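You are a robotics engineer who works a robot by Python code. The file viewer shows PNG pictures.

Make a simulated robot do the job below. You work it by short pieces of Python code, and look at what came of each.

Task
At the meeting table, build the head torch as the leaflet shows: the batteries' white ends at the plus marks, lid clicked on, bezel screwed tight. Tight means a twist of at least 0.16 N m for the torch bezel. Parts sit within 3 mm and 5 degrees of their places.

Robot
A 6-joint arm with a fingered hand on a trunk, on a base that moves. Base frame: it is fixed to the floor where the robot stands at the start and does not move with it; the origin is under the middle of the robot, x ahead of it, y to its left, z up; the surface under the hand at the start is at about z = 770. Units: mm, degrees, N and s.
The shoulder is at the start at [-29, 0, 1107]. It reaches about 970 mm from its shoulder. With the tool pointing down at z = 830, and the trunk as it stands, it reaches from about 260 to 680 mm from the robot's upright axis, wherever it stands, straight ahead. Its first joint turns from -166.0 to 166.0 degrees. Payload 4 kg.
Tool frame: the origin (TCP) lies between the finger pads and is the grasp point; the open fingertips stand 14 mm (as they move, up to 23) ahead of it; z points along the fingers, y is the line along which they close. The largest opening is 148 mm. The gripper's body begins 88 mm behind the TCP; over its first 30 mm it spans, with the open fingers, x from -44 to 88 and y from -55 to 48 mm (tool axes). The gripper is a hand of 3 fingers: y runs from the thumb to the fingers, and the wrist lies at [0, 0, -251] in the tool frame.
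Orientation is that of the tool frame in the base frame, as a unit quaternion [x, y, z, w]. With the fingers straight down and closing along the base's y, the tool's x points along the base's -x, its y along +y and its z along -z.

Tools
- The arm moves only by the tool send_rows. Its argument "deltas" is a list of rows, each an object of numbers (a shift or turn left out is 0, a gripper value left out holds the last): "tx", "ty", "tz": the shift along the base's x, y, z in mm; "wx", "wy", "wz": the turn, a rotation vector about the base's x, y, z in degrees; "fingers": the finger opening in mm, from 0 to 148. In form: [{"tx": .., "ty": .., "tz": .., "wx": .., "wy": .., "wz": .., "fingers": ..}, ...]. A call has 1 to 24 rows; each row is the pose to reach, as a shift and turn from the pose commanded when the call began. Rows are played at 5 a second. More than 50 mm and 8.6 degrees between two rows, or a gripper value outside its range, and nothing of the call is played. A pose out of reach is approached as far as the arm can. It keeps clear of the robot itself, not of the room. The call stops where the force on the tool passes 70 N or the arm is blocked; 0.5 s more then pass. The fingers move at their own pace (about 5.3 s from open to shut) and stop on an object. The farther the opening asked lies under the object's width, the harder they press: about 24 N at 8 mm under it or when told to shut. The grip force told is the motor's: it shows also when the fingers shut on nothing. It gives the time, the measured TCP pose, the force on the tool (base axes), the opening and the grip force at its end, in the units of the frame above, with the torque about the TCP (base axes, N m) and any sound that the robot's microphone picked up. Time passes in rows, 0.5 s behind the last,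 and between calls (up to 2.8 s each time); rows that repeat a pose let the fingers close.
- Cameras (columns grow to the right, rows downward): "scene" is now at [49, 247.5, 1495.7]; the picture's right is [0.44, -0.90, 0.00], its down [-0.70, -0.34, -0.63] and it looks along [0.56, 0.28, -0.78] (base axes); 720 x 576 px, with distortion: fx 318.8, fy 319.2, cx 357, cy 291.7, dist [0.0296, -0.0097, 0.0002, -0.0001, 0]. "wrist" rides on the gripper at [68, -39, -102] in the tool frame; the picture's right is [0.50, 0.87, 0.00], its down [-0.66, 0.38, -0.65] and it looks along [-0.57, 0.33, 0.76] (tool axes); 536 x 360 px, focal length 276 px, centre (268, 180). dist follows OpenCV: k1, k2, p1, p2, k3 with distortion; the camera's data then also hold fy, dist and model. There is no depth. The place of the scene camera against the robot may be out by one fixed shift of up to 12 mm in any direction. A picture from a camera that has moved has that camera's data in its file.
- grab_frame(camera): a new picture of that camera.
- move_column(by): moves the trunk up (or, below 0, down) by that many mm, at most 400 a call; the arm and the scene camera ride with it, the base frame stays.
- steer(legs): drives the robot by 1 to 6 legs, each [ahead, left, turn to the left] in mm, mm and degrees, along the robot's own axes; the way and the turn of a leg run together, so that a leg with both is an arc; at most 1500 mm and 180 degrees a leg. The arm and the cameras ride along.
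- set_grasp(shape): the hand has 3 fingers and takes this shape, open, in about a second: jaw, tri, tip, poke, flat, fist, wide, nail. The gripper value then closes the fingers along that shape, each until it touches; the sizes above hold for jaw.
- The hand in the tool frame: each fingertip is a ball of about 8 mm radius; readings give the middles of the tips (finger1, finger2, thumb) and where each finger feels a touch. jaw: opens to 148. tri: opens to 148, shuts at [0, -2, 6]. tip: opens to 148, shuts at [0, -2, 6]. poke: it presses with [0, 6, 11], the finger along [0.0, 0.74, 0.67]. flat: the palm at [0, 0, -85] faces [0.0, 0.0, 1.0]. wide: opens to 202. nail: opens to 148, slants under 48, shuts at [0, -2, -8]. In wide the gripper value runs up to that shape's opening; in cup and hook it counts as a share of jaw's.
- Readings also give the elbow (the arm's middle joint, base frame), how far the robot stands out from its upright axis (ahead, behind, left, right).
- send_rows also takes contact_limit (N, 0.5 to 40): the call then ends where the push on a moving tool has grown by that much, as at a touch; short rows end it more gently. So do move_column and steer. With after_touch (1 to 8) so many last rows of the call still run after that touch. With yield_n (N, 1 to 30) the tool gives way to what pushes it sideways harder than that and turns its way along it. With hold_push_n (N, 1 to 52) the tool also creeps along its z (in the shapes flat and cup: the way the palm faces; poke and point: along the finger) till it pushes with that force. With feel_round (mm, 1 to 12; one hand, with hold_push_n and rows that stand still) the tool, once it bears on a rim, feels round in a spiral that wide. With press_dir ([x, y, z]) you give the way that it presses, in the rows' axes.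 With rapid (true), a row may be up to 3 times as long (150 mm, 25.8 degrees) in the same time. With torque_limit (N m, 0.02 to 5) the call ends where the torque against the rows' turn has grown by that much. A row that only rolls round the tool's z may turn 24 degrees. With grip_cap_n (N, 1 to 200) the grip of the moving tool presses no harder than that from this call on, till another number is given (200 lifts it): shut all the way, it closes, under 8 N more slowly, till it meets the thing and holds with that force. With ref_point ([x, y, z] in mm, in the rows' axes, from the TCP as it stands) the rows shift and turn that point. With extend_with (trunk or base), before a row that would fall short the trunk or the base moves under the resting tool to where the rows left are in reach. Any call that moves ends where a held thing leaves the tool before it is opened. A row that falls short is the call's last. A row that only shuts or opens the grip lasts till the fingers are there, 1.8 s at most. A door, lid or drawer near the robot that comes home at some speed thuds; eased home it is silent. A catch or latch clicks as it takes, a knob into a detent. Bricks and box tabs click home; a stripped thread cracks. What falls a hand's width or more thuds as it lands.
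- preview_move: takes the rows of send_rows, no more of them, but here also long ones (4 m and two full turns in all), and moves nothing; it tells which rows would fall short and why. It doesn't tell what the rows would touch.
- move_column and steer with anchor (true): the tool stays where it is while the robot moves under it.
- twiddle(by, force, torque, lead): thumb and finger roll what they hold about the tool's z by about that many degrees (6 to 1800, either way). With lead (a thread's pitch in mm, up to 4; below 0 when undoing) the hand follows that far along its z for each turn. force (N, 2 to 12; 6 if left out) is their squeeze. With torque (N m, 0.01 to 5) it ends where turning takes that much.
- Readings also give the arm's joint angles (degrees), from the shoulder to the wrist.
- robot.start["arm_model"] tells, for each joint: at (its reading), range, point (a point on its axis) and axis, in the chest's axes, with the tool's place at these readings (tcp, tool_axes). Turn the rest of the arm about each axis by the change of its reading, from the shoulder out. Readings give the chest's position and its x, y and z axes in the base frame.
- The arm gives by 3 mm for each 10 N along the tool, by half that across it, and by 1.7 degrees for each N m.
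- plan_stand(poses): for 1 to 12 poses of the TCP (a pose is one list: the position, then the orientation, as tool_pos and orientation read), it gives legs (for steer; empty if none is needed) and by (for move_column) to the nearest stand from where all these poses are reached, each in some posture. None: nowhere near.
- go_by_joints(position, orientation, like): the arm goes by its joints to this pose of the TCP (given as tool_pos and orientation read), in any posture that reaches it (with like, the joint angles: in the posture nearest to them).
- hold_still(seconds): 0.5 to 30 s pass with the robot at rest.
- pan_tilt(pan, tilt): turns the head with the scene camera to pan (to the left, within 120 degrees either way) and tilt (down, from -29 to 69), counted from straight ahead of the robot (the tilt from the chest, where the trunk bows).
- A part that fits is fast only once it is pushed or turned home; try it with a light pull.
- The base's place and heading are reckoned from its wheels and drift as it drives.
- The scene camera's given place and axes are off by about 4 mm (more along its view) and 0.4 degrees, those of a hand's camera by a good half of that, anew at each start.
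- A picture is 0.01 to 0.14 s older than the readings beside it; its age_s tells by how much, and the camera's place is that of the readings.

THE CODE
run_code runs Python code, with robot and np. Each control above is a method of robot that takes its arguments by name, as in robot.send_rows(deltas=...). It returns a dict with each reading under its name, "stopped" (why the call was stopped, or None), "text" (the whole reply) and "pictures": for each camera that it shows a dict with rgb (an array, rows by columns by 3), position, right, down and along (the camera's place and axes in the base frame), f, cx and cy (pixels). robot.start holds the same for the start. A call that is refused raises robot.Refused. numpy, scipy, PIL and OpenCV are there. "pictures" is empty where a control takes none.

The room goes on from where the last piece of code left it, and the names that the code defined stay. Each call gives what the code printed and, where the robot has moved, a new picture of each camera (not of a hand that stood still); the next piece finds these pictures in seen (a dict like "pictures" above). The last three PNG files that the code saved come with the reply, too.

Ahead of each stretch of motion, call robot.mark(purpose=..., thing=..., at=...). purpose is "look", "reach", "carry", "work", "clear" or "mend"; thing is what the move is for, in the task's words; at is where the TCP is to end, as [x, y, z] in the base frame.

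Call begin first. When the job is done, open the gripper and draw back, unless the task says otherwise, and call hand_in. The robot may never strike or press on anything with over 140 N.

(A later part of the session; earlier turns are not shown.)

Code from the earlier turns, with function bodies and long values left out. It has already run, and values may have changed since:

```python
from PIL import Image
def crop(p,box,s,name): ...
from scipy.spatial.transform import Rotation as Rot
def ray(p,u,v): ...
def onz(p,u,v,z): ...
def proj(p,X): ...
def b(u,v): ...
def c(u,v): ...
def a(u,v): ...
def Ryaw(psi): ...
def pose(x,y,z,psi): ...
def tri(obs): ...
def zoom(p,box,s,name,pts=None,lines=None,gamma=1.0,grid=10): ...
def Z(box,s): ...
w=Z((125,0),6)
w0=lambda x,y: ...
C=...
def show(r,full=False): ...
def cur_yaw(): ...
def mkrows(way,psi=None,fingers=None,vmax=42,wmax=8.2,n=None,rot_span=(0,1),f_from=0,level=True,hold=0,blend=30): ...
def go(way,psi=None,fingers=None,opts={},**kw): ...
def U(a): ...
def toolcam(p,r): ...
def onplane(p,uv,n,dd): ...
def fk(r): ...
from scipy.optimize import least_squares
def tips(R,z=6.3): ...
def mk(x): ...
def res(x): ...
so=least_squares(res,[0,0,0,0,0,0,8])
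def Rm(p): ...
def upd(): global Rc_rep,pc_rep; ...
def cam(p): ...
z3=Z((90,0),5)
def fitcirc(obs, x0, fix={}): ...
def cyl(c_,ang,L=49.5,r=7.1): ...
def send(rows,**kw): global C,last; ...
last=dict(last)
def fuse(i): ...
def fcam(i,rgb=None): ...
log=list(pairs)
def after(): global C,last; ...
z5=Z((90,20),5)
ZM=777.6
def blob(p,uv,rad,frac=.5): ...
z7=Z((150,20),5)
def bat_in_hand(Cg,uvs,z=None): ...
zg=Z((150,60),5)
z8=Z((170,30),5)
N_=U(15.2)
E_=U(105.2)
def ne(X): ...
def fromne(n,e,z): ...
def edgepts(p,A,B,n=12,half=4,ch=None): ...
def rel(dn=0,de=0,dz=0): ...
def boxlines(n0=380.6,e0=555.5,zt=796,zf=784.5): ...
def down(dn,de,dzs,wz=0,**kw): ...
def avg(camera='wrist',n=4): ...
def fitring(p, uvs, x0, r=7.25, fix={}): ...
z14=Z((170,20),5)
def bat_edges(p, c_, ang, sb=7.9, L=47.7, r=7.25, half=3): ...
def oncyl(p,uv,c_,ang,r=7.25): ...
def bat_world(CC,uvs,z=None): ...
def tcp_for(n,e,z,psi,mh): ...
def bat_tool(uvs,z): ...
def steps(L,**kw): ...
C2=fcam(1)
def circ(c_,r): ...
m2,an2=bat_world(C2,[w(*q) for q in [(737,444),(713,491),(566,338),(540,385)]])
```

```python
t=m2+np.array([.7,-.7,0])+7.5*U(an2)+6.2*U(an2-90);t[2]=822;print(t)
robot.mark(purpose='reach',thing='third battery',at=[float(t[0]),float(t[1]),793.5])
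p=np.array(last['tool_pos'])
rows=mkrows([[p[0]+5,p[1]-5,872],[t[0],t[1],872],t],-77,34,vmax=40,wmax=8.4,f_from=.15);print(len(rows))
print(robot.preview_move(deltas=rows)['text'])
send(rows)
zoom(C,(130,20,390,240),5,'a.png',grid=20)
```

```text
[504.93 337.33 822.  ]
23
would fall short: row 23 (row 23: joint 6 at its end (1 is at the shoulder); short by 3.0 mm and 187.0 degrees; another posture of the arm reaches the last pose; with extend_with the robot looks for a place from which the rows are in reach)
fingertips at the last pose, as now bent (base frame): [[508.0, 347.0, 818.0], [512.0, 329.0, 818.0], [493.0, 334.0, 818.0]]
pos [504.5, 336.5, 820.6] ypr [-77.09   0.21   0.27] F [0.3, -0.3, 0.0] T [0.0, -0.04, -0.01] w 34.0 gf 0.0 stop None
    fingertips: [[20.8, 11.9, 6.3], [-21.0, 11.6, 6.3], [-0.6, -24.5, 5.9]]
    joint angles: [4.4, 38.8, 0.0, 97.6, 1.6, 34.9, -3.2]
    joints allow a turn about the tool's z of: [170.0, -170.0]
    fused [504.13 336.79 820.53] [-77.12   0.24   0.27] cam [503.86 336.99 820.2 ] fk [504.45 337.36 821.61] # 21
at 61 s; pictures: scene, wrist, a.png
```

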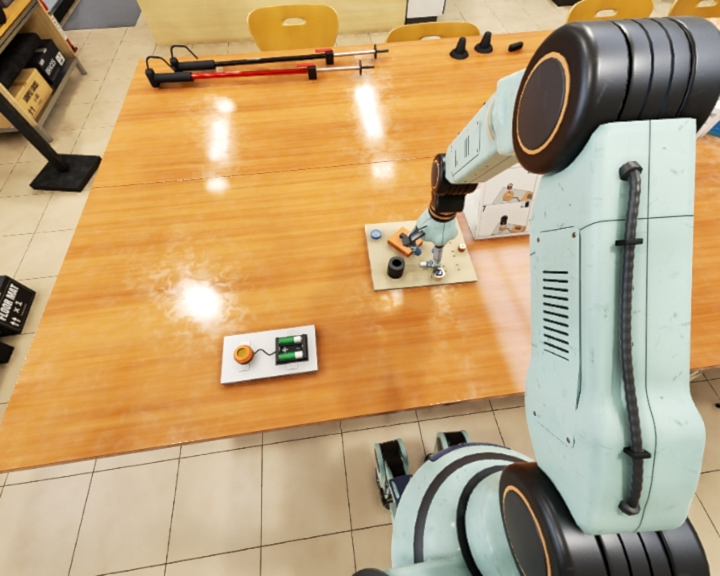

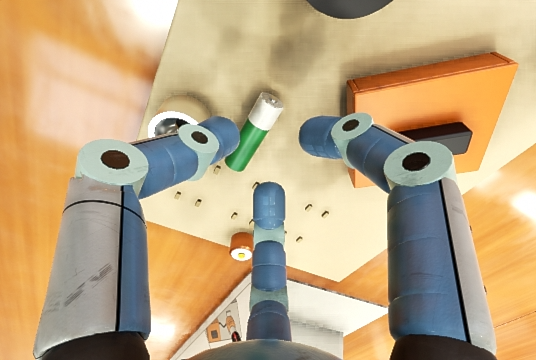

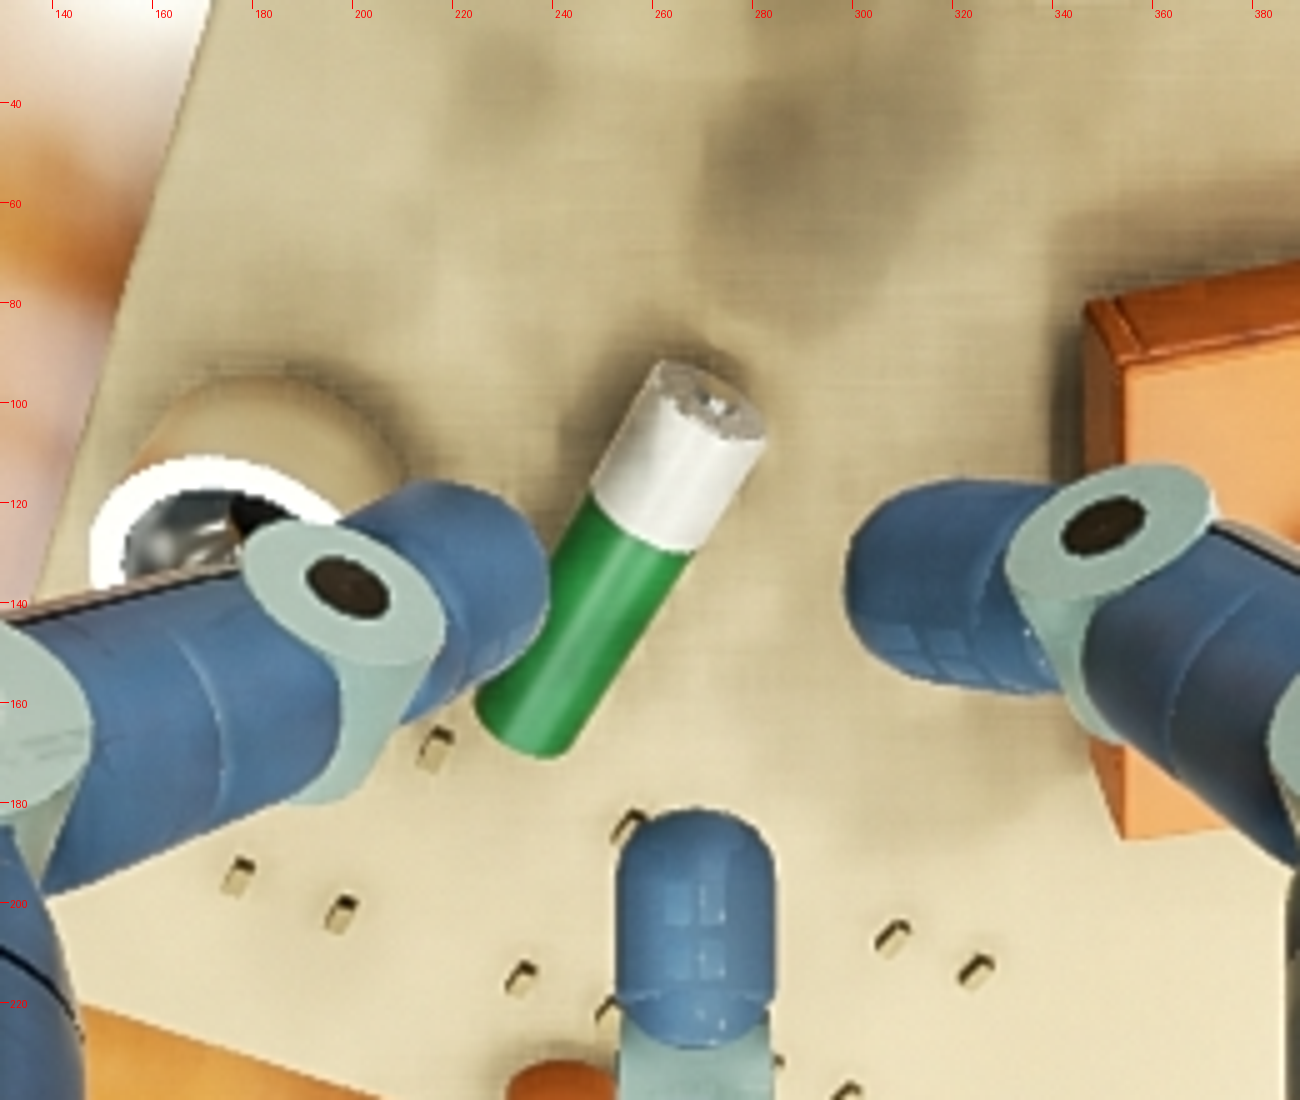

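```python
z21=Z((130,20),5);C21=C
m,an=bat_world(C,[z21(*q) for q in [(655,364),(767,437),(476,703),(571,750)]])
for E in bat_edges(C,m,an): print([float(round(oncyl(C,q,m,an),2)) for q in E])
top=[z21(*q) for q in [(89,552),(100,505),(140,470),(205,455),(275,472),(325,508)]]
for z in (794,796,798,800):
    x,e=fitcirc([(C,top)],[466,308,z,15],{2:z,3:15});print(x,e,(x[:3]-m)@U(an),(x[:3]-m)@U(an-90))
x,e=fitcirc([(C,[z21(*q) for q in [(170,408),(215,380),(265,372),(330,388),(385,430),(405,465)]])],[466,308,ZM,15],{2:ZM,3:15});print(x,e,(x[:3]-m)@U(an),(x[:3]-m)@U(an-90))
print((C['tcp']-m)@U(an),(C['tcp']-m)@U(an-90))
```

```text
[500.46 326.79 784.85] len 48.7037065442362 dia 14.31116436315408 ang 104.68700810439451
[24.59, 24.32, 24.76, 24.19, 24.76]
[9.48, 9.4, 9.4, 9.41, 9.41]
[-22.92, -22.87, -22.79, -22.65, -22.57]
[467.86 303.26 794.    15.  ] 0.2556542410453911 -14.495060277159475 -37.50516974776058
[467.8  304.51 796.    15.  ] 0.34697955518044404 -13.271948741895546 -37.24087705036904
[467.75 305.76 798.    15.  ] 0.4415028247525174 -12.04805613727699 -36.977012422502256
[467.69 307.02 800.    15.  ] 0.5371931196515005 -10.823281228521909 -36.713662895879125
[468.42 306.14 777.6   15.  ] 0.14985514739612282 -11.85258856134593 -36.23486894980437
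8.73750181139395 6.084352433572541
at 61 s; pictures: none, as the robot has not moved
```

```python
t=m+8.8*U(an)+6.2*U(an-90);t[2]=793.3
d=t-np.array(last['tool_pos']);dw=an-180-cur_yaw()
send([dict(tx=d[0],ty=d[1],tz=d[2]*f,wz=dw) for f in (.15,.33,.51,.69,.85,.95,1)],contact_limit=3)
print((C['tcp']-m)@U(an),(C['tcp']-m)@U(an-90))
zoom(C,(130,60,390,280),5,'a.png',grid=20)
```

```text
pos [505.0, 336.8, 794.6] ypr [-75.21   0.21   0.27] F [0.0, 0.1, -0.3] T [0.02, 0.01, -0.02] w 34.0 gf 0.0 stop None
    fingertips: [[20.8, 11.9, 6.3], [-21.0, 11.6, 6.3], [-0.6, -24.5, 5.9]]
    joint angles: [4.4, 41.8, 0.0, 97.1, 1.7, 32.3, -5.2]
    joints allow a turn about the tool's z of: [170.0, -160.0]
    fused [504.56 336.93 794.79] [-75.24   0.23   0.24] cam [504.31 337.59 794.93] fk [504.76 337.09 795.78] # 22
8.768440565057094 6.529982155694407
at 62 s; pictures: scene, wrist, a.png
```

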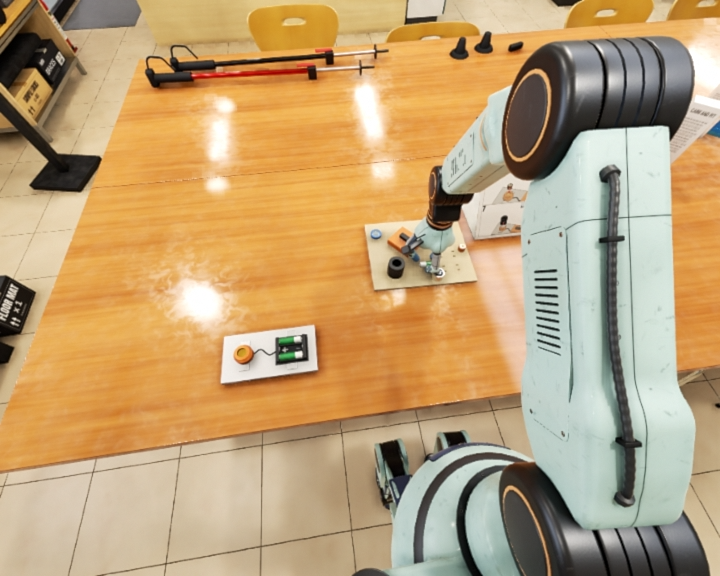

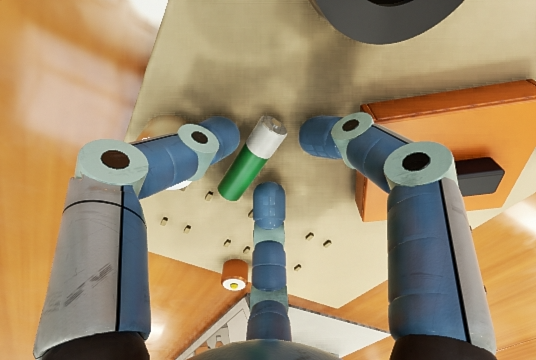

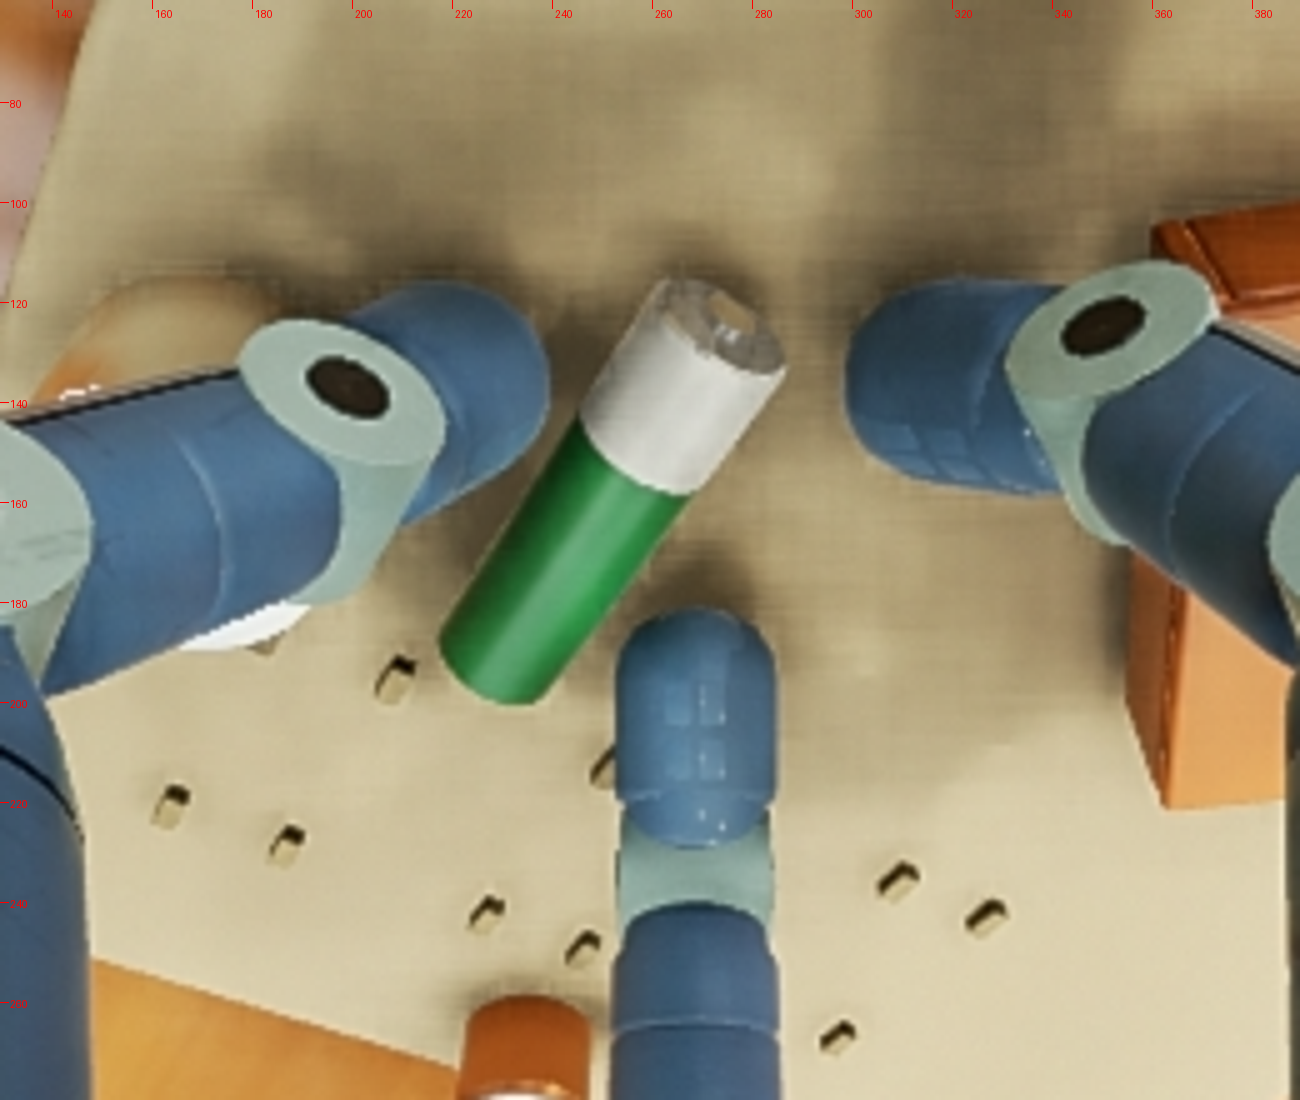

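```python
C22=C
d=-4.2*U(an)-1.5*U(an-90)
rows=[dict(tx=d[0]*.4,ty=d[1]*.4,tz=-1.2,fingers=29),dict(tx=d[0],ty=d[1],tz=-2)]+[dict(tx=d[0],ty=d[1],tz=-2.3,fingers=12)]*3
send(rows,grip_cap_n=8)
Cg=C
zoom(C,(150,60,390,260),5,'a.png',grid=20)
```

```text
pos [504.1, 332.1, 792.6] ypr [-75.21   0.21   0.27] F [0.4, 0.9, 2.2] T [0.0, 0.01, -0.01] w 22.2 gf 7.9 stop None
    mean force: [0.01, -0.16, 1.8]
    fingertips: [[7.5, 6.7, 1.8], [-8.1, 7.1, 3.3], [-0.4, -17.4, 5.4]]
    touch: [[7.6, 1.1, 3.9], [-7.7, 0.6, 3.7], [0.0, -12.9, 4.0]]
    joint angles: [4.9, 41.9, 0.0, 97.3, 1.9, 32.0, -5.8]
    joints allow a turn about the tool's z of: [170.0, -160.0]
    fused [504.05 332.36 792.81] [-75.27   0.2    0.29] cam [503.66 333.2  792.3 ] fk [504.55 332.4  794.25] # 23
at 64 s; pictures: scene, wrist, a.png
```

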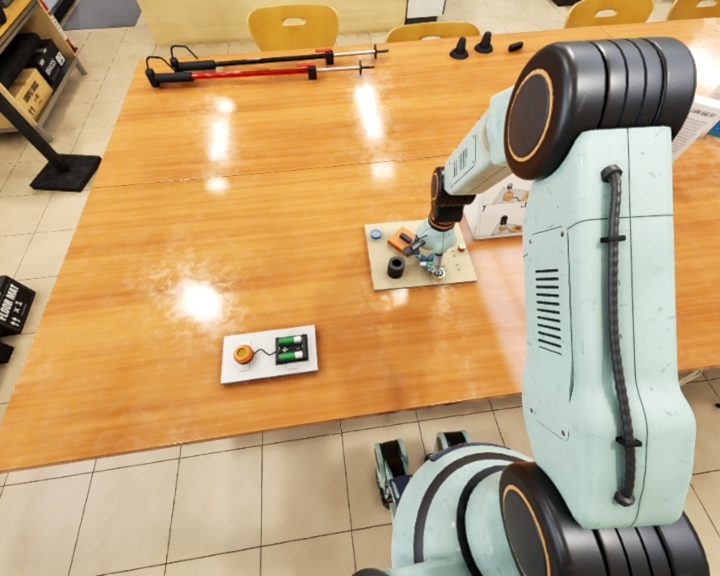

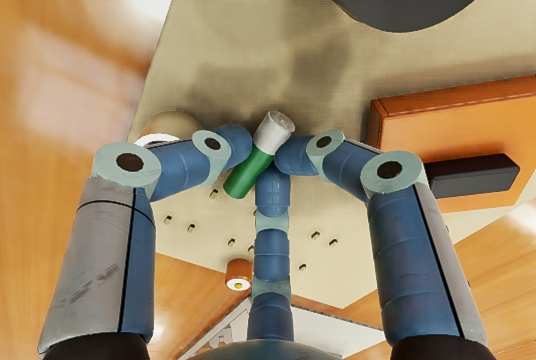

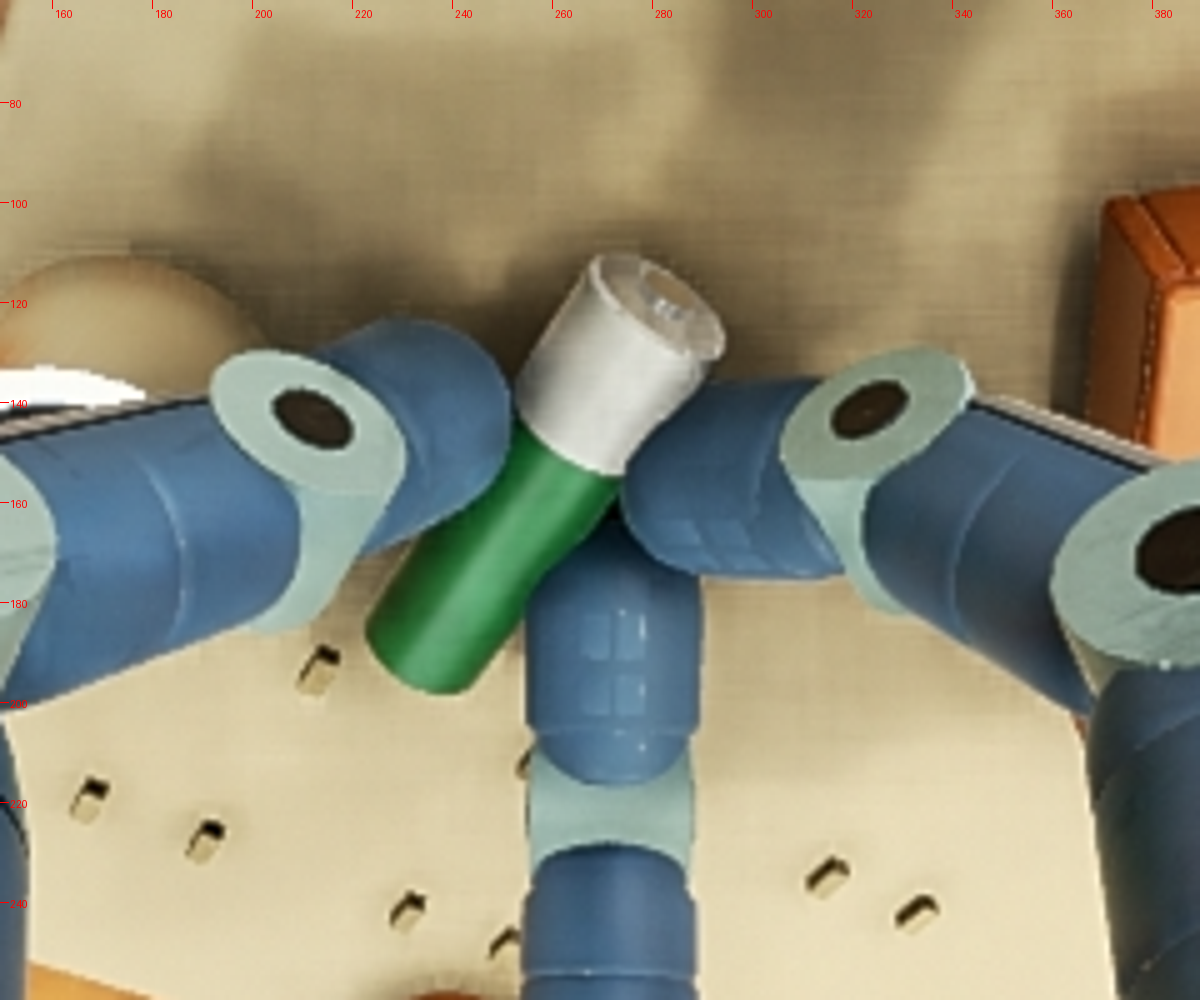

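```python
m,an=bat_world(Cg,[zg(*q) for q in [(592,260),(723,354),(367,625),(468,686)]])
o=[[float(round(oncyl(Cg,q,m,an),2)) for q in E] for E in bat_edges(Cg,m,an,half=2)];print(o)
mb=m+U(an)*(np.median(o[1])-8.3)  # body centre, from the colour boundary
mh=Cg['Rt'].T@(mb-Cg['tcp']);dang=an-180-cur_yaw();print(mh,dang)
psi=105.2-180-dang
t=tcp_for(381.2,554.5,811,psi,mh);print(t,psi)
robot.mark(purpose='carry',thing='third battery to the battery box',at=[float(t[0]),float(t[1]),812])
p=np.array(last['tool_pos'])
rows=mkrows([[p[0],p[1],880],[t[0],t[1],865],t],psi,vmax=36,rot_span=(.2,.85),hold=1,blend=28);print(len(rows))
send(rows)
zoom(C,(170,30,410,230),5,'a.png',grid=20,gamma=.6,lines=boxlines(381.2,554.5))
print('battery',ne(C['tcp']+C['Rt']@mh))
```

```text
[500.4  326.6  784.85] len 48.54682567262711 dia 15.047300574051713 ang 104.30188264074651
[[24.42, 24.46, 24.5, 24.52, 24.58], [8.47, 8.28, 8.04, 7.51, 8.57], [-22.64, -22.78, -22.77, -22.72, -22.66]]
[-4.7  -5.03  7.92] -0.4915422485925518
[226.06 640.93 818.92] -74.30845775140745
18
pos [224.8, 642.6, 819.0] ypr [-74.31  -0.25   0.05] F [-0.1, 1.4, -0.9] T [0.0, -0.01, -0.02] w 22.2 gf 8.1 stop None
    fingertips: [[7.5, 6.7, 1.8], [-7.8, 6.1, 2.6], [-0.4, -17.4, 5.4]]
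    touch: [[7.3, 0.7, 3.7], [-6.3, 1.8, 3.8], [0.8, -12.1, 6.3]]
    joint angles: [-43.8, 36.2, 0.0, 109.7, -12.8, 28.8, 54.4]
    joints allow a turn about the tool's z of: [120.0, -220.0]
    fused [225.15 642.45 819.52] [-74.34  -0.29  -0.02] cam [224.09 642.1  820.18] fk [226.19 643.02 820.14] # 24
battery [380.72 556.16 811.63]
at 68 s; pictures: scene, wrist, a.png
```

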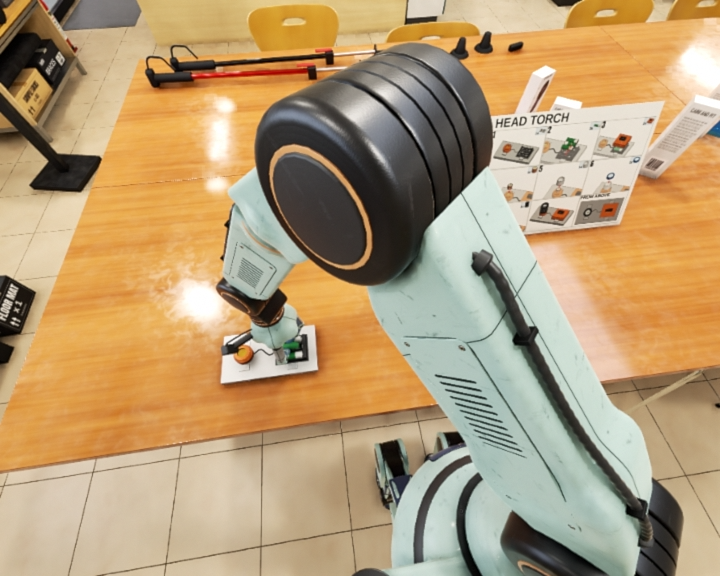

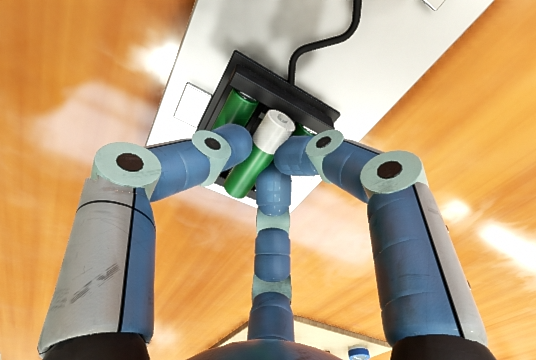

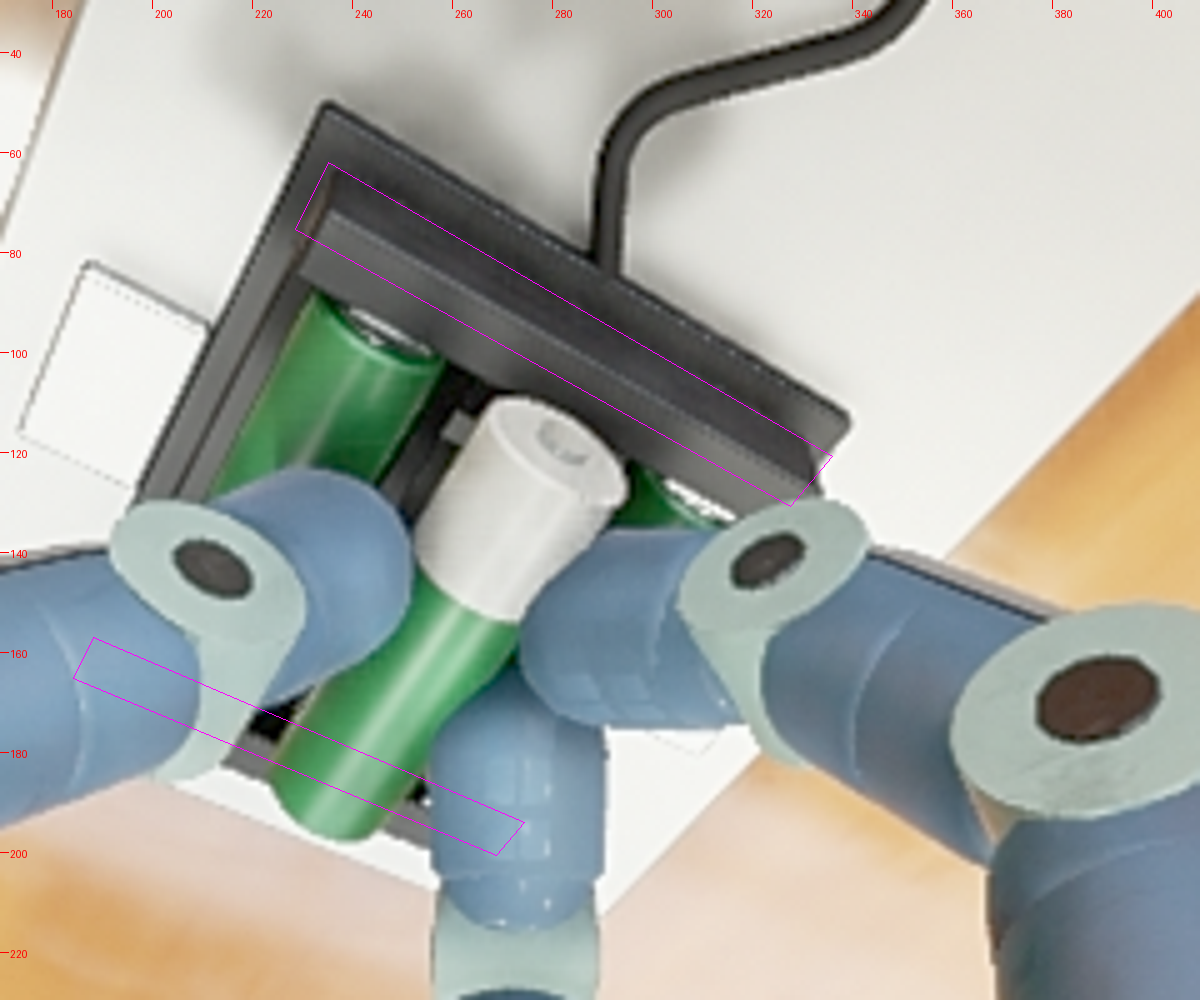

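```python
C24=fcam(24,avg())
zoom(C24,(165,35,355,215),7,'a.png',gamma=.5)
Image.fromarray(log[21][0]['rgb']).crop((100,0,536,290)).resize((1308,870),Image.BICUBIC).save('b.png')
Image.fromarray(log[15][0]['rgb']).crop((100,0,536,290)).resize((1308,870),Image.BICUBIC).save('c.png')
```

```text
at 68 s; pictures: a.png, b.png, c.png
```

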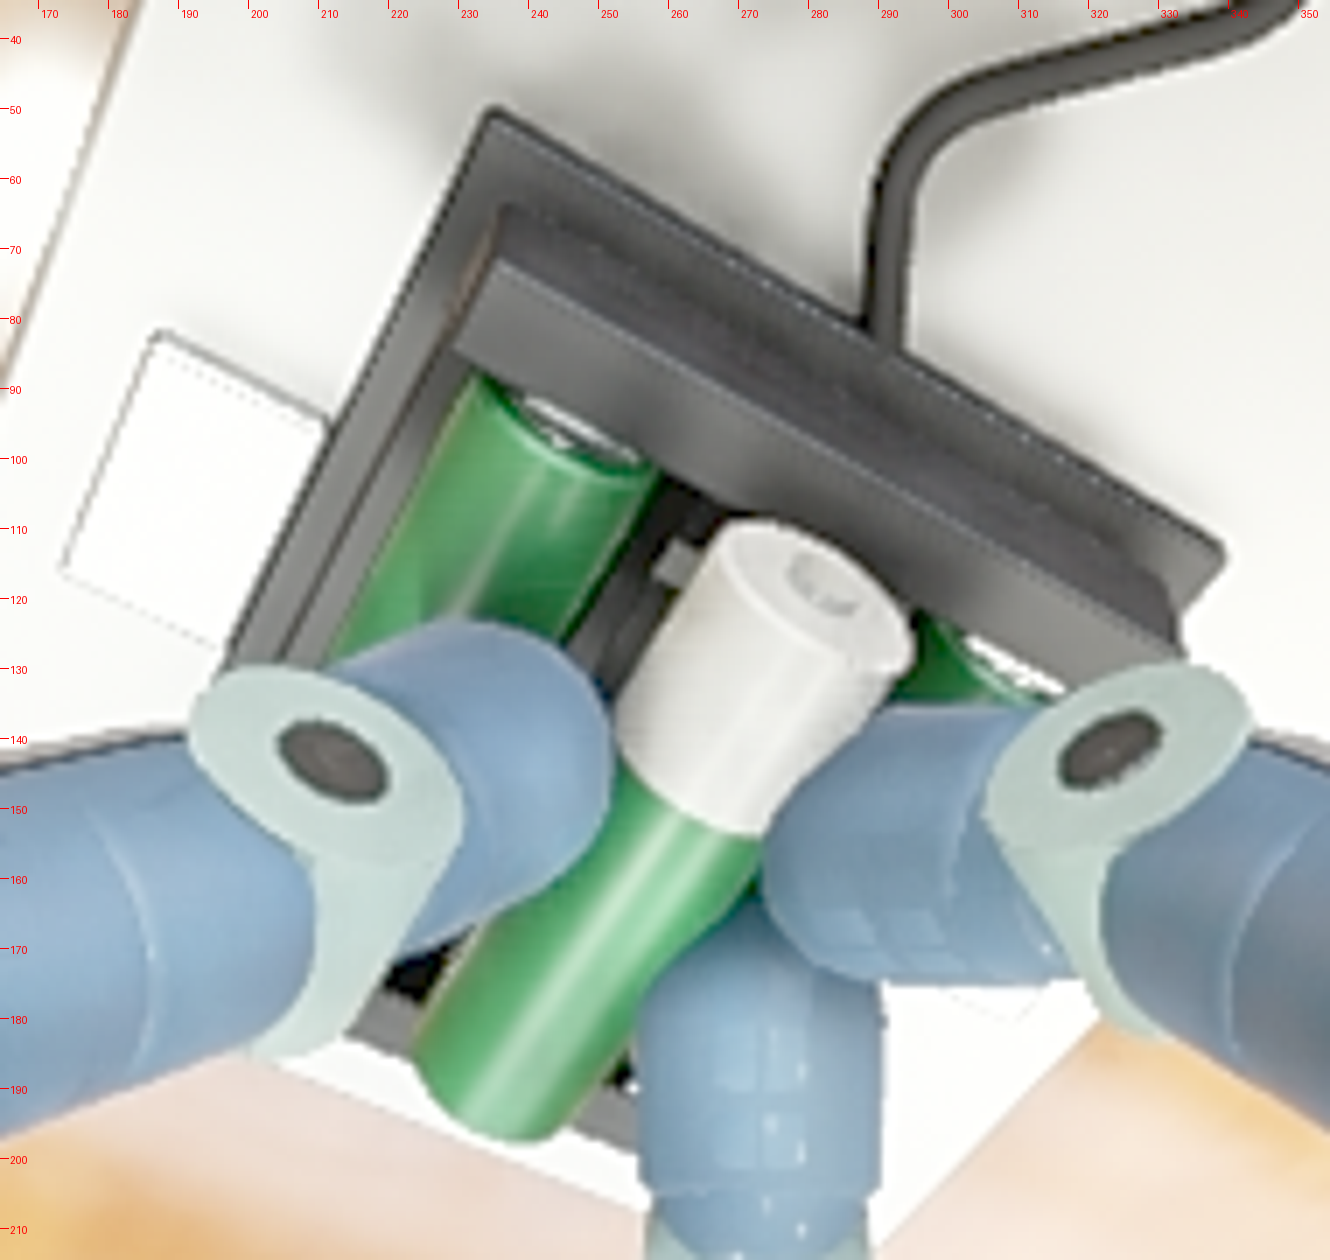

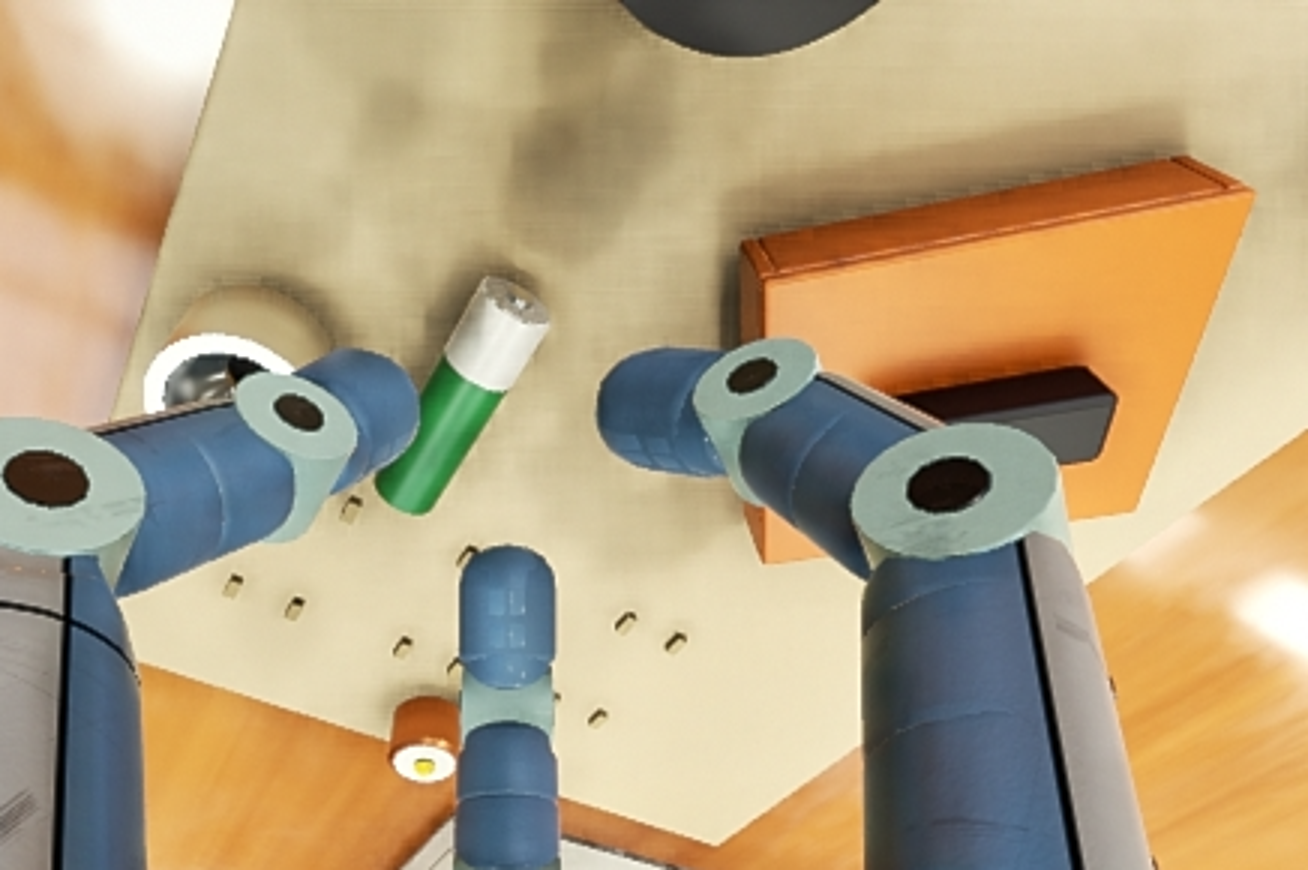

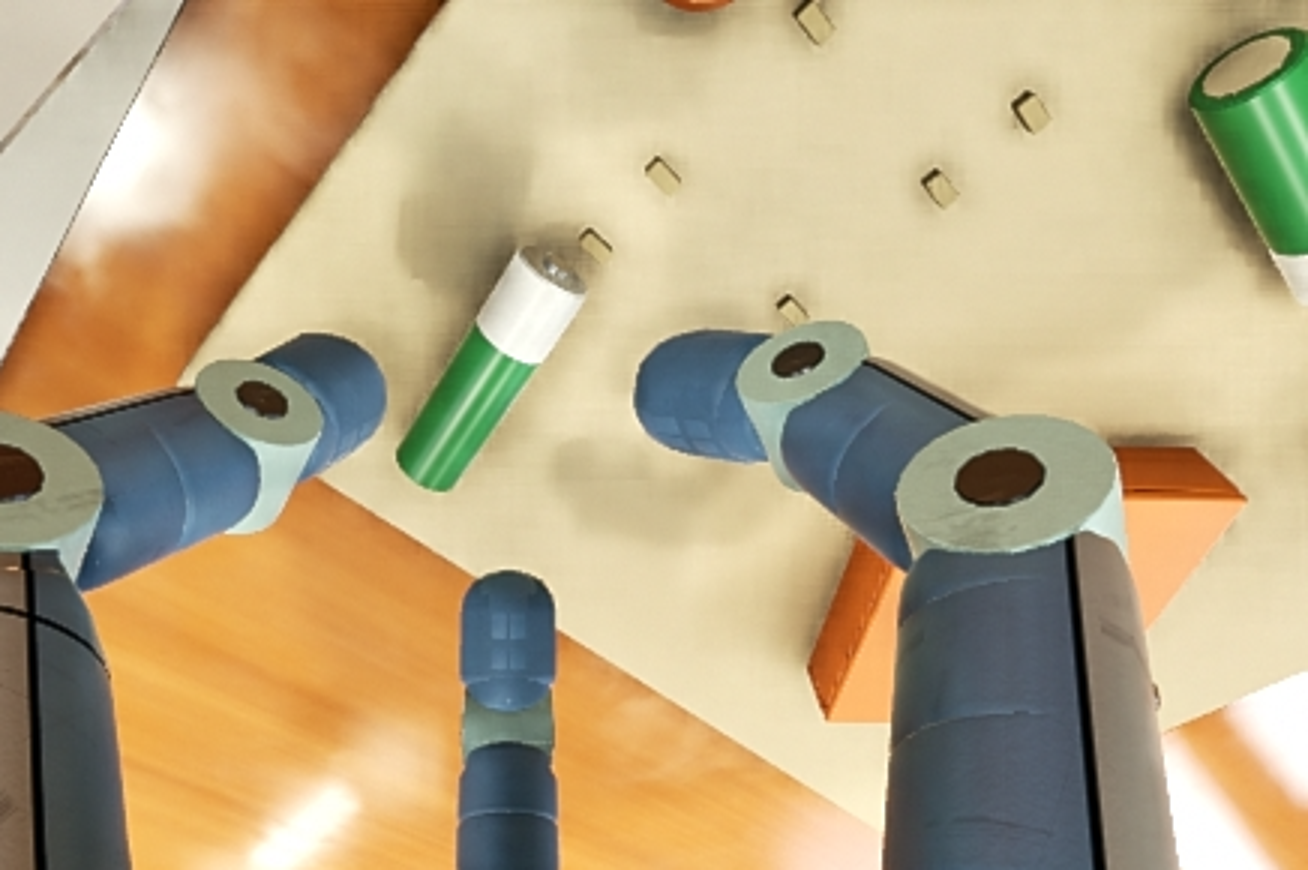

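```python
z24=Z((165,35),7);zf=Z((100,0),3);z12a=Z((230,50),11);z12b=Z((205,150),10)
# parametrised objects
def boxpt(B,name):
    n0,e0,zt,yaw,hw,ei,eo,hf,em,pt=B
    d={'mm':(0,-em,-hf),'pm':(0,em,-hf),'pf':(pt,-em,-hf),'mf':(pt,em,-hf),'pn':(-pt,-em,-hf),'mn':(-pt,em,-hf)}
    if name in d: a_,b_,c_=d[name]
    else: a_=hw*(1 if name[0]=='F' else -1);b_=(ei if name[2]=='i' else eo)*(1 if name[1]=='L' else -1);c_=0
    return fromne(n0,e0,zt+c_)+a_*U(yaw)+b_*U(yaw+90)
def lidpt(L,name):
    x,y,z,yaw,hl,hw,h=L;k=name[3];sa,sb={'1':(-1,-1),'2':(-1,1),'3':(1,1),'4':(1,-1)}[k]
    return np.array([x,y,z-(h if name.endswith('b') else 0)])+sa*hl*U(yaw)+sb*hw*U(yaw+90)
OBS={7:dict(FRo=z7(650,172),FRi=z7(615,230),NRo=z7(1046,420),NRi=z7(1010,464),mm=(301.36,97.59),pf=(277.2,83.4),mf=(253.77,120.92),pn=(324.49,111.02)),
8:dict(FRo=z8(562,192),FRi=z8(521,259),NRo=z8(1023,469),NRi=z8(977,517),mm=z8(690,429),NLi=z8(690,826),NLo=z8(661,857)),
12:dict(FRo=z12a(542,338),mm=z12a(855,876),FLo=z12b(138,355),NLo=z12b(972,692),NLi=z12b(1032,627),NRo=z8(1053,548),NRi=z8(1005,598)),
14:dict(FRo=z14(543,161),NRo=z14(950,412),NLo=z14(641,781),FLo=z14(285,616),mm=z14(660,382),pm=z14(535,563),mn=z14(643,620)),
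17:dict(NRo=z8(728,321),NRi=z8(689,378),FRi=z8(146,68),mm=z8(385,284)),
20:dict(NRo=z8(707,386),NRi=z8(667,440),FRo=z8(133,54),mm=z8(357,345),NLo=z8(379,829),NLi=z8(404,794)),
24:dict(NLo=z24(498,258),NLi=z24(452,347),FLo=z24(1187,652)),
2:dict(lid2=z3(110,388),lid2b=z3(172,334),lid3=z3(610,785),lid4=z3(340,1003)),
3:dict(lid2=z3(22,513),lid2b=z3(104,439),lid3=z3(606,952),lid3b=z3(628,861),lid4=z3(299,1165)),
4:dict(lid2b=z5(10,410),lid3=z5(580,965),lid3b=z5(605,855)),
1:dict(lid1=w(528,658),lid2=w(757,625),lid3=w(803,848),lid4=w(595,877)),
15:dict(lid2=zf(1248,499),lid2b=zf(1196,448),lid4=zf(827,721),lid4b=zf(807,668)),
21:dict(lid2=zf(763,281),lid2b=zf(740,241),lid3=zf(1256,190),lid3b=zf(1185,155),lid4=zf(1135,511),lid1=zf(763,564))}
def camfrom(tcp,Rt,x):
    M=mk(x);R=Rt@np.stack([M['right'],M['down'],M['along']],1)
    return dict(position=tcp+Rt@M['position'],right=R[:,0],down=R[:,1],along=R[:,2],f=276.2,cx=267.5,cy=179.5,tcp=tcp,Rt=Rt)
ids=list(OBS);base={i:fcam(i) for i in ids}
def ba(usemat=True,usesil=True):
    def resB(x):
        o=[res(x[:7]) if usesil else res(x[:7])[-7:]];B=x[7:17];L=x[17:24]
        for k,i in enumerate(ids):
            dp=x[24+6*k:30+6*k];p=camfrom(base[i]['tcp']+dp[:3],Rot.from_rotvec(np.radians(dp[3:])).as_matrix()@base[i]['Rt'],x)
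            X=[lidpt(L,n) if n.startswith('lid') else boxpt(B,n) for n in OBS[i]]
            o+=[((proj(p,X)-np.array(list(OBS[i].values())))/.4).ravel(),dp[:3]/.6,dp[3:]/.12]
        if usemat: o.append([(L[2]-L[6]-777.6)/.6])
        return np.concatenate(o)
    x0=np.r_[so.x,381,554,797,15.2,28,26.4,33,11.3,15,18.2,563,396,796,54,35,32,18,np.zeros(6*len(ids))]
    s=least_squares(resB,x0);sd=np.sqrt(np.diag(np.linalg.inv(s.jac.T@s.jac)))
    print('cost',2*s.cost,len(s.fun)-len(x0));print(' mount',s.x[:7],sd[:7]);print(' box',s.x[7:17],sd[7:17]);print(' lid',s.x[17:24],sd[17:24]);return s
s1=ba();s2=ba(False,False)
for k,i in enumerate(ids): print(i,s1.x[24+6*k:30+6*k])
```

```text
cost 80.90001467312416 144
 mount [ 1.16 -0.4   0.94  0.03 -0.28 -0.14  8.58] [0.23 0.26 0.31 0.09 0.1  0.08 0.1 ]
 box [382.04 552.99 798.78  15.35  27.42  25.77  32.33  11.32  14.81  17.79] [0.27 0.3  0.6  0.11 0.12 0.13 0.15 0.21 0.11 0.16]
 lid [565.15 394.85 794.3   54.26  36.02  31.37  17.  ] [0.39 0.3  0.4  0.13 0.11 0.11 0.16]
cost 62.035778392782504 119
 mount [ 2.54 -1.09  0.01 -0.02 -0.29 -0.09  8.  ] [0.52 0.46 2.   0.1  0.12 0.14 0.5 ]
 box [382.03 552.8  797.81  15.31  27.85  26.19  32.84  11.51  15.03  18.05] [0.32 0.32 2.18 0.17 0.19 0.19 0.22 0.22 0.13 0.18]
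 lid [564.33 394.69 794.73  54.22  36.16  31.51  17.08] [0.52 0.39 2.06 0.18 0.12 0.12 0.17]
7 [ 0.07 -0.16 -0.2   0.01 -0.02 -0.03]
8 [-0.06 -0.39 -0.28  0.02  0.    0.01]
12 [ 0.05  0.04  0.16 -0.02 -0.02 -0.07]
14 [-0.56  0.21 -0.15  0.03 -0.01  0.06]
17 [ 0.37  0.25  0.34  0.01  0.02 -0.02]
20 [ 0.29 -0.07  0.03 -0.01  0.01  0.02]
24 [-0.18  0.12  0.1   0.    0.01  0.04]
2 [-0.44 -0.07 -0.26  0.04  0.02 -0.06]
3 [-0.07 -0.45 -0.08 -0.03 -0.01 -0.02]
4 [-0.3  -0.39  0.07  0.   -0.   -0.02]
1 [ 0.18 -0.14 -0.09 -0.03 -0.02 -0.01]
15 [-0.05 -0.22  0.27  0.03 -0.03  0.03]
21 [0.67 1.27 0.39 0.02 0.   0.03]
at 68 s; pictures: none, as the robot has not moved
```

```python
xm=s1.x[:7].copy();MT=mk(xm);Tn=dict(MT);pc_true=MT['position'];Rc_true=np.stack([MT['right'],MT['down'],MT['along']],1)
BOX=s1.x[7:17].copy();LID=s1.x[17:24].copy()
def boxlines(dn=0,de=0,dz=0):
    B=BOX.copy();B[:3]+=[dn,de,dz]
    return [[boxpt(B,a_+s+b_) for a_,b_ in('Ni','Fi','Fo','No','Ni')] for s in 'LR']
Cg=fcam(23);C24=fcam(24,C24['rgb'])
m,an=bat_world(Cg,[zg(*q) for q in [(592,260),(723,354),(367,625),(468,686)]])
mt=Cg['Rt'].T@(m-Cg['tcp']);mw=C24['tcp']+C24['Rt']@mt
m,an=bat_world(C24,[z24(*q) for q in [(722,530),(908,668),(413,1045),(556,1133)]],mw[2])
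o=[[float(round(oncyl(C24,q,m,an),2)) for q in E] for E in bat_edges(C24,m,an,half=2)];print(o)
print('bat',ne(m),'nub',ne(onz(C24,*z24(826,578),m[2])))
for n,q in OBS[24].items(): print(n,ne(onz(C24,*q,BOX[2]))-ne(boxpt(BOX,n)))
zoom(C24,(165,35,355,215),7,'a.png',gamma=.5,lines=boxlines()+cyl(m+.9*U(an),an,47.3,7.25))
```

```text
[500.39 326.65 784.85] len 48.71317144115217 dia 15.04708533678102 ang 104.26568286007686
[221.43 636.95 811.65] len 48.77064364378404 dia 15.365363798456016 ang 105.82008222495
[[24.44, 24.46, 24.46, 24.57, 24.48], [8.4, 7.19, 8.52, 8.07, 8.58], [-22.61, -22.72, -23.67, -23.44, -23.86]]
bat [380.68 556.62 811.65] nub [380.03 582.61 811.65]
NLo [ 0.2  -0.05  0.  ]
NLi [ 0.13 -0.08  0.  ]
FLo [ 0.08 -0.24  0.  ]
at 68 s; pictures: a.png
```

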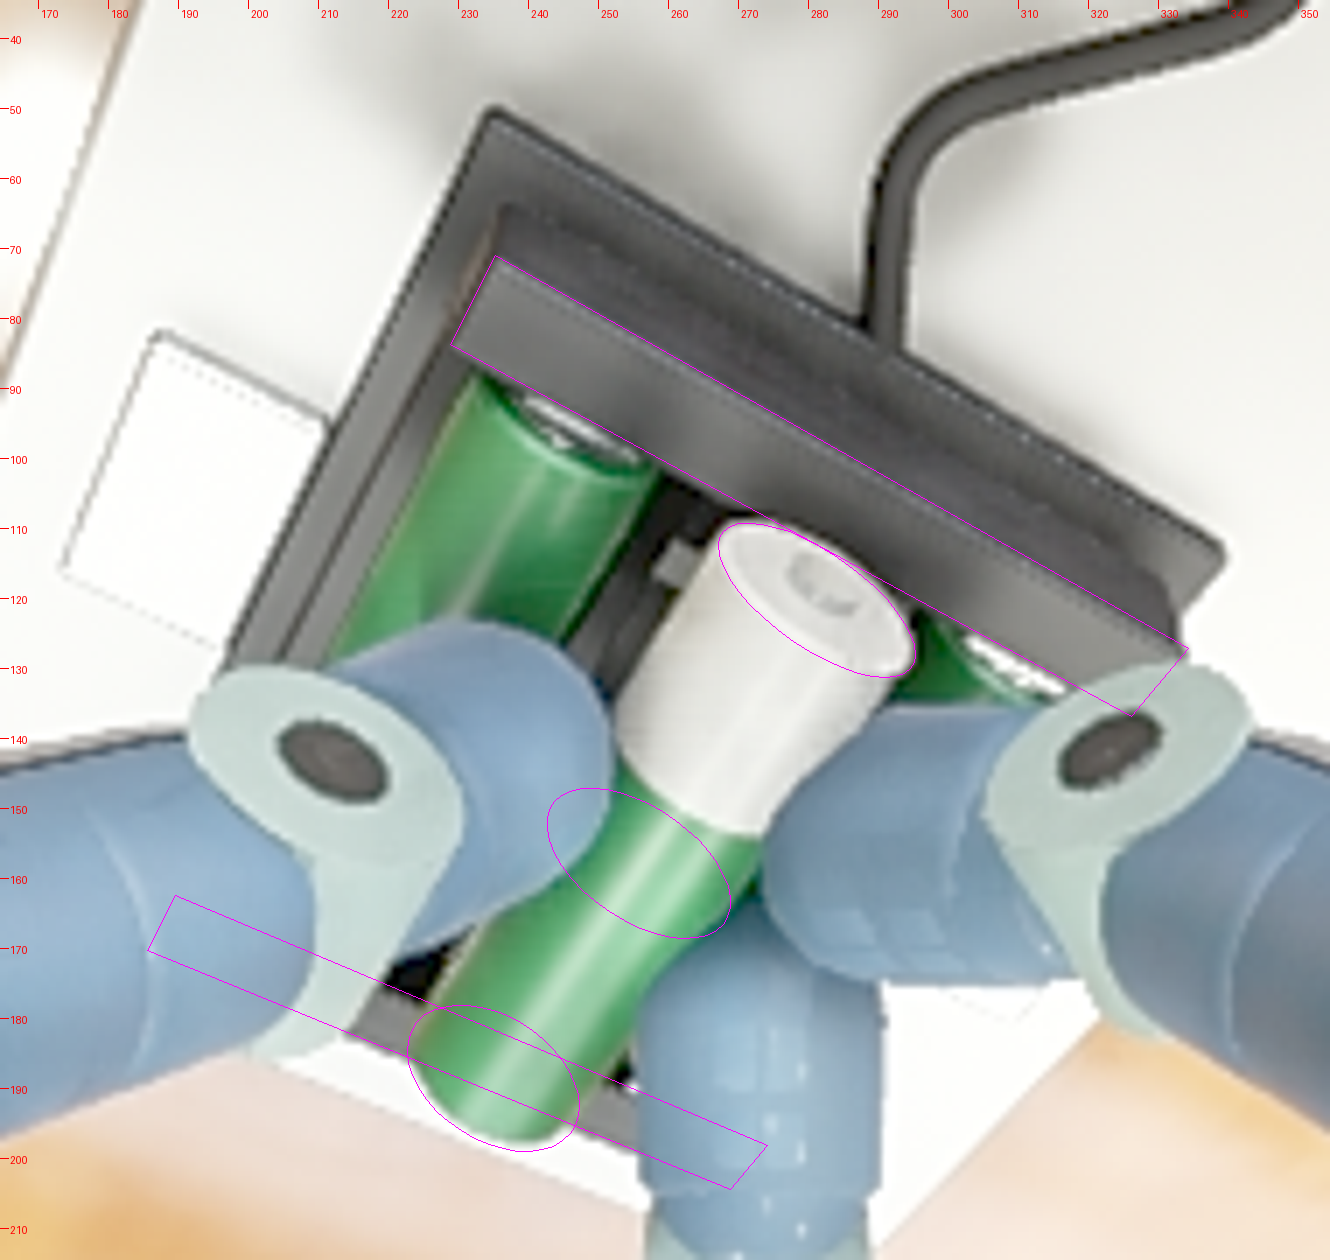

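```python
mh=C24['Rt'].T@(fromne(380.65,558.25,811.65)-C24['tcp'])
h=1.5*N_-5.1*E_
send([dict(tx=h[0]*f,ty=h[1]*f,tz=-3*f,wz=-.4*f) for f in(.4,.8,1,1)])
zoom(C,(165,35,355,215),7,'a.png',gamma=.5,lines=boxlines())
print('battery',ne(C['tcp']+C['Rt']@mh))
```

```text
pos [229.6, 636.3, 816.0] ypr [-74.89  -0.32  -0.04] F [0.4, -0.6, 0.0] T [0.02, 0.01, -0.01] w 22.2 gf 8.3 stop None
    fingertips: [[7.5, 6.7, 1.8], [-7.8, 6.1, 2.6], [-0.4, -17.4, 5.4]]
    touch: [[6.5, 1.0, 3.7], [-5.7, 0.6, 4.6], [0.7, -12.4, 5.5]]
    joint angles: [-43.0, 36.2, 0.0, 110.4, -12.9, 27.9, 54.4]
    joints allow a turn about the tool's z of: [120.0, -220.0]
    fused [229.17 636.67 815.94] [-74.9   -0.32  -0.03] cam [228.04 637.09 814.97] fk [229.94 637.11 817.15] # 25
battery [382.99 551.66 808.08]
at 69 s; pictures: scene, wrist, a.png
```

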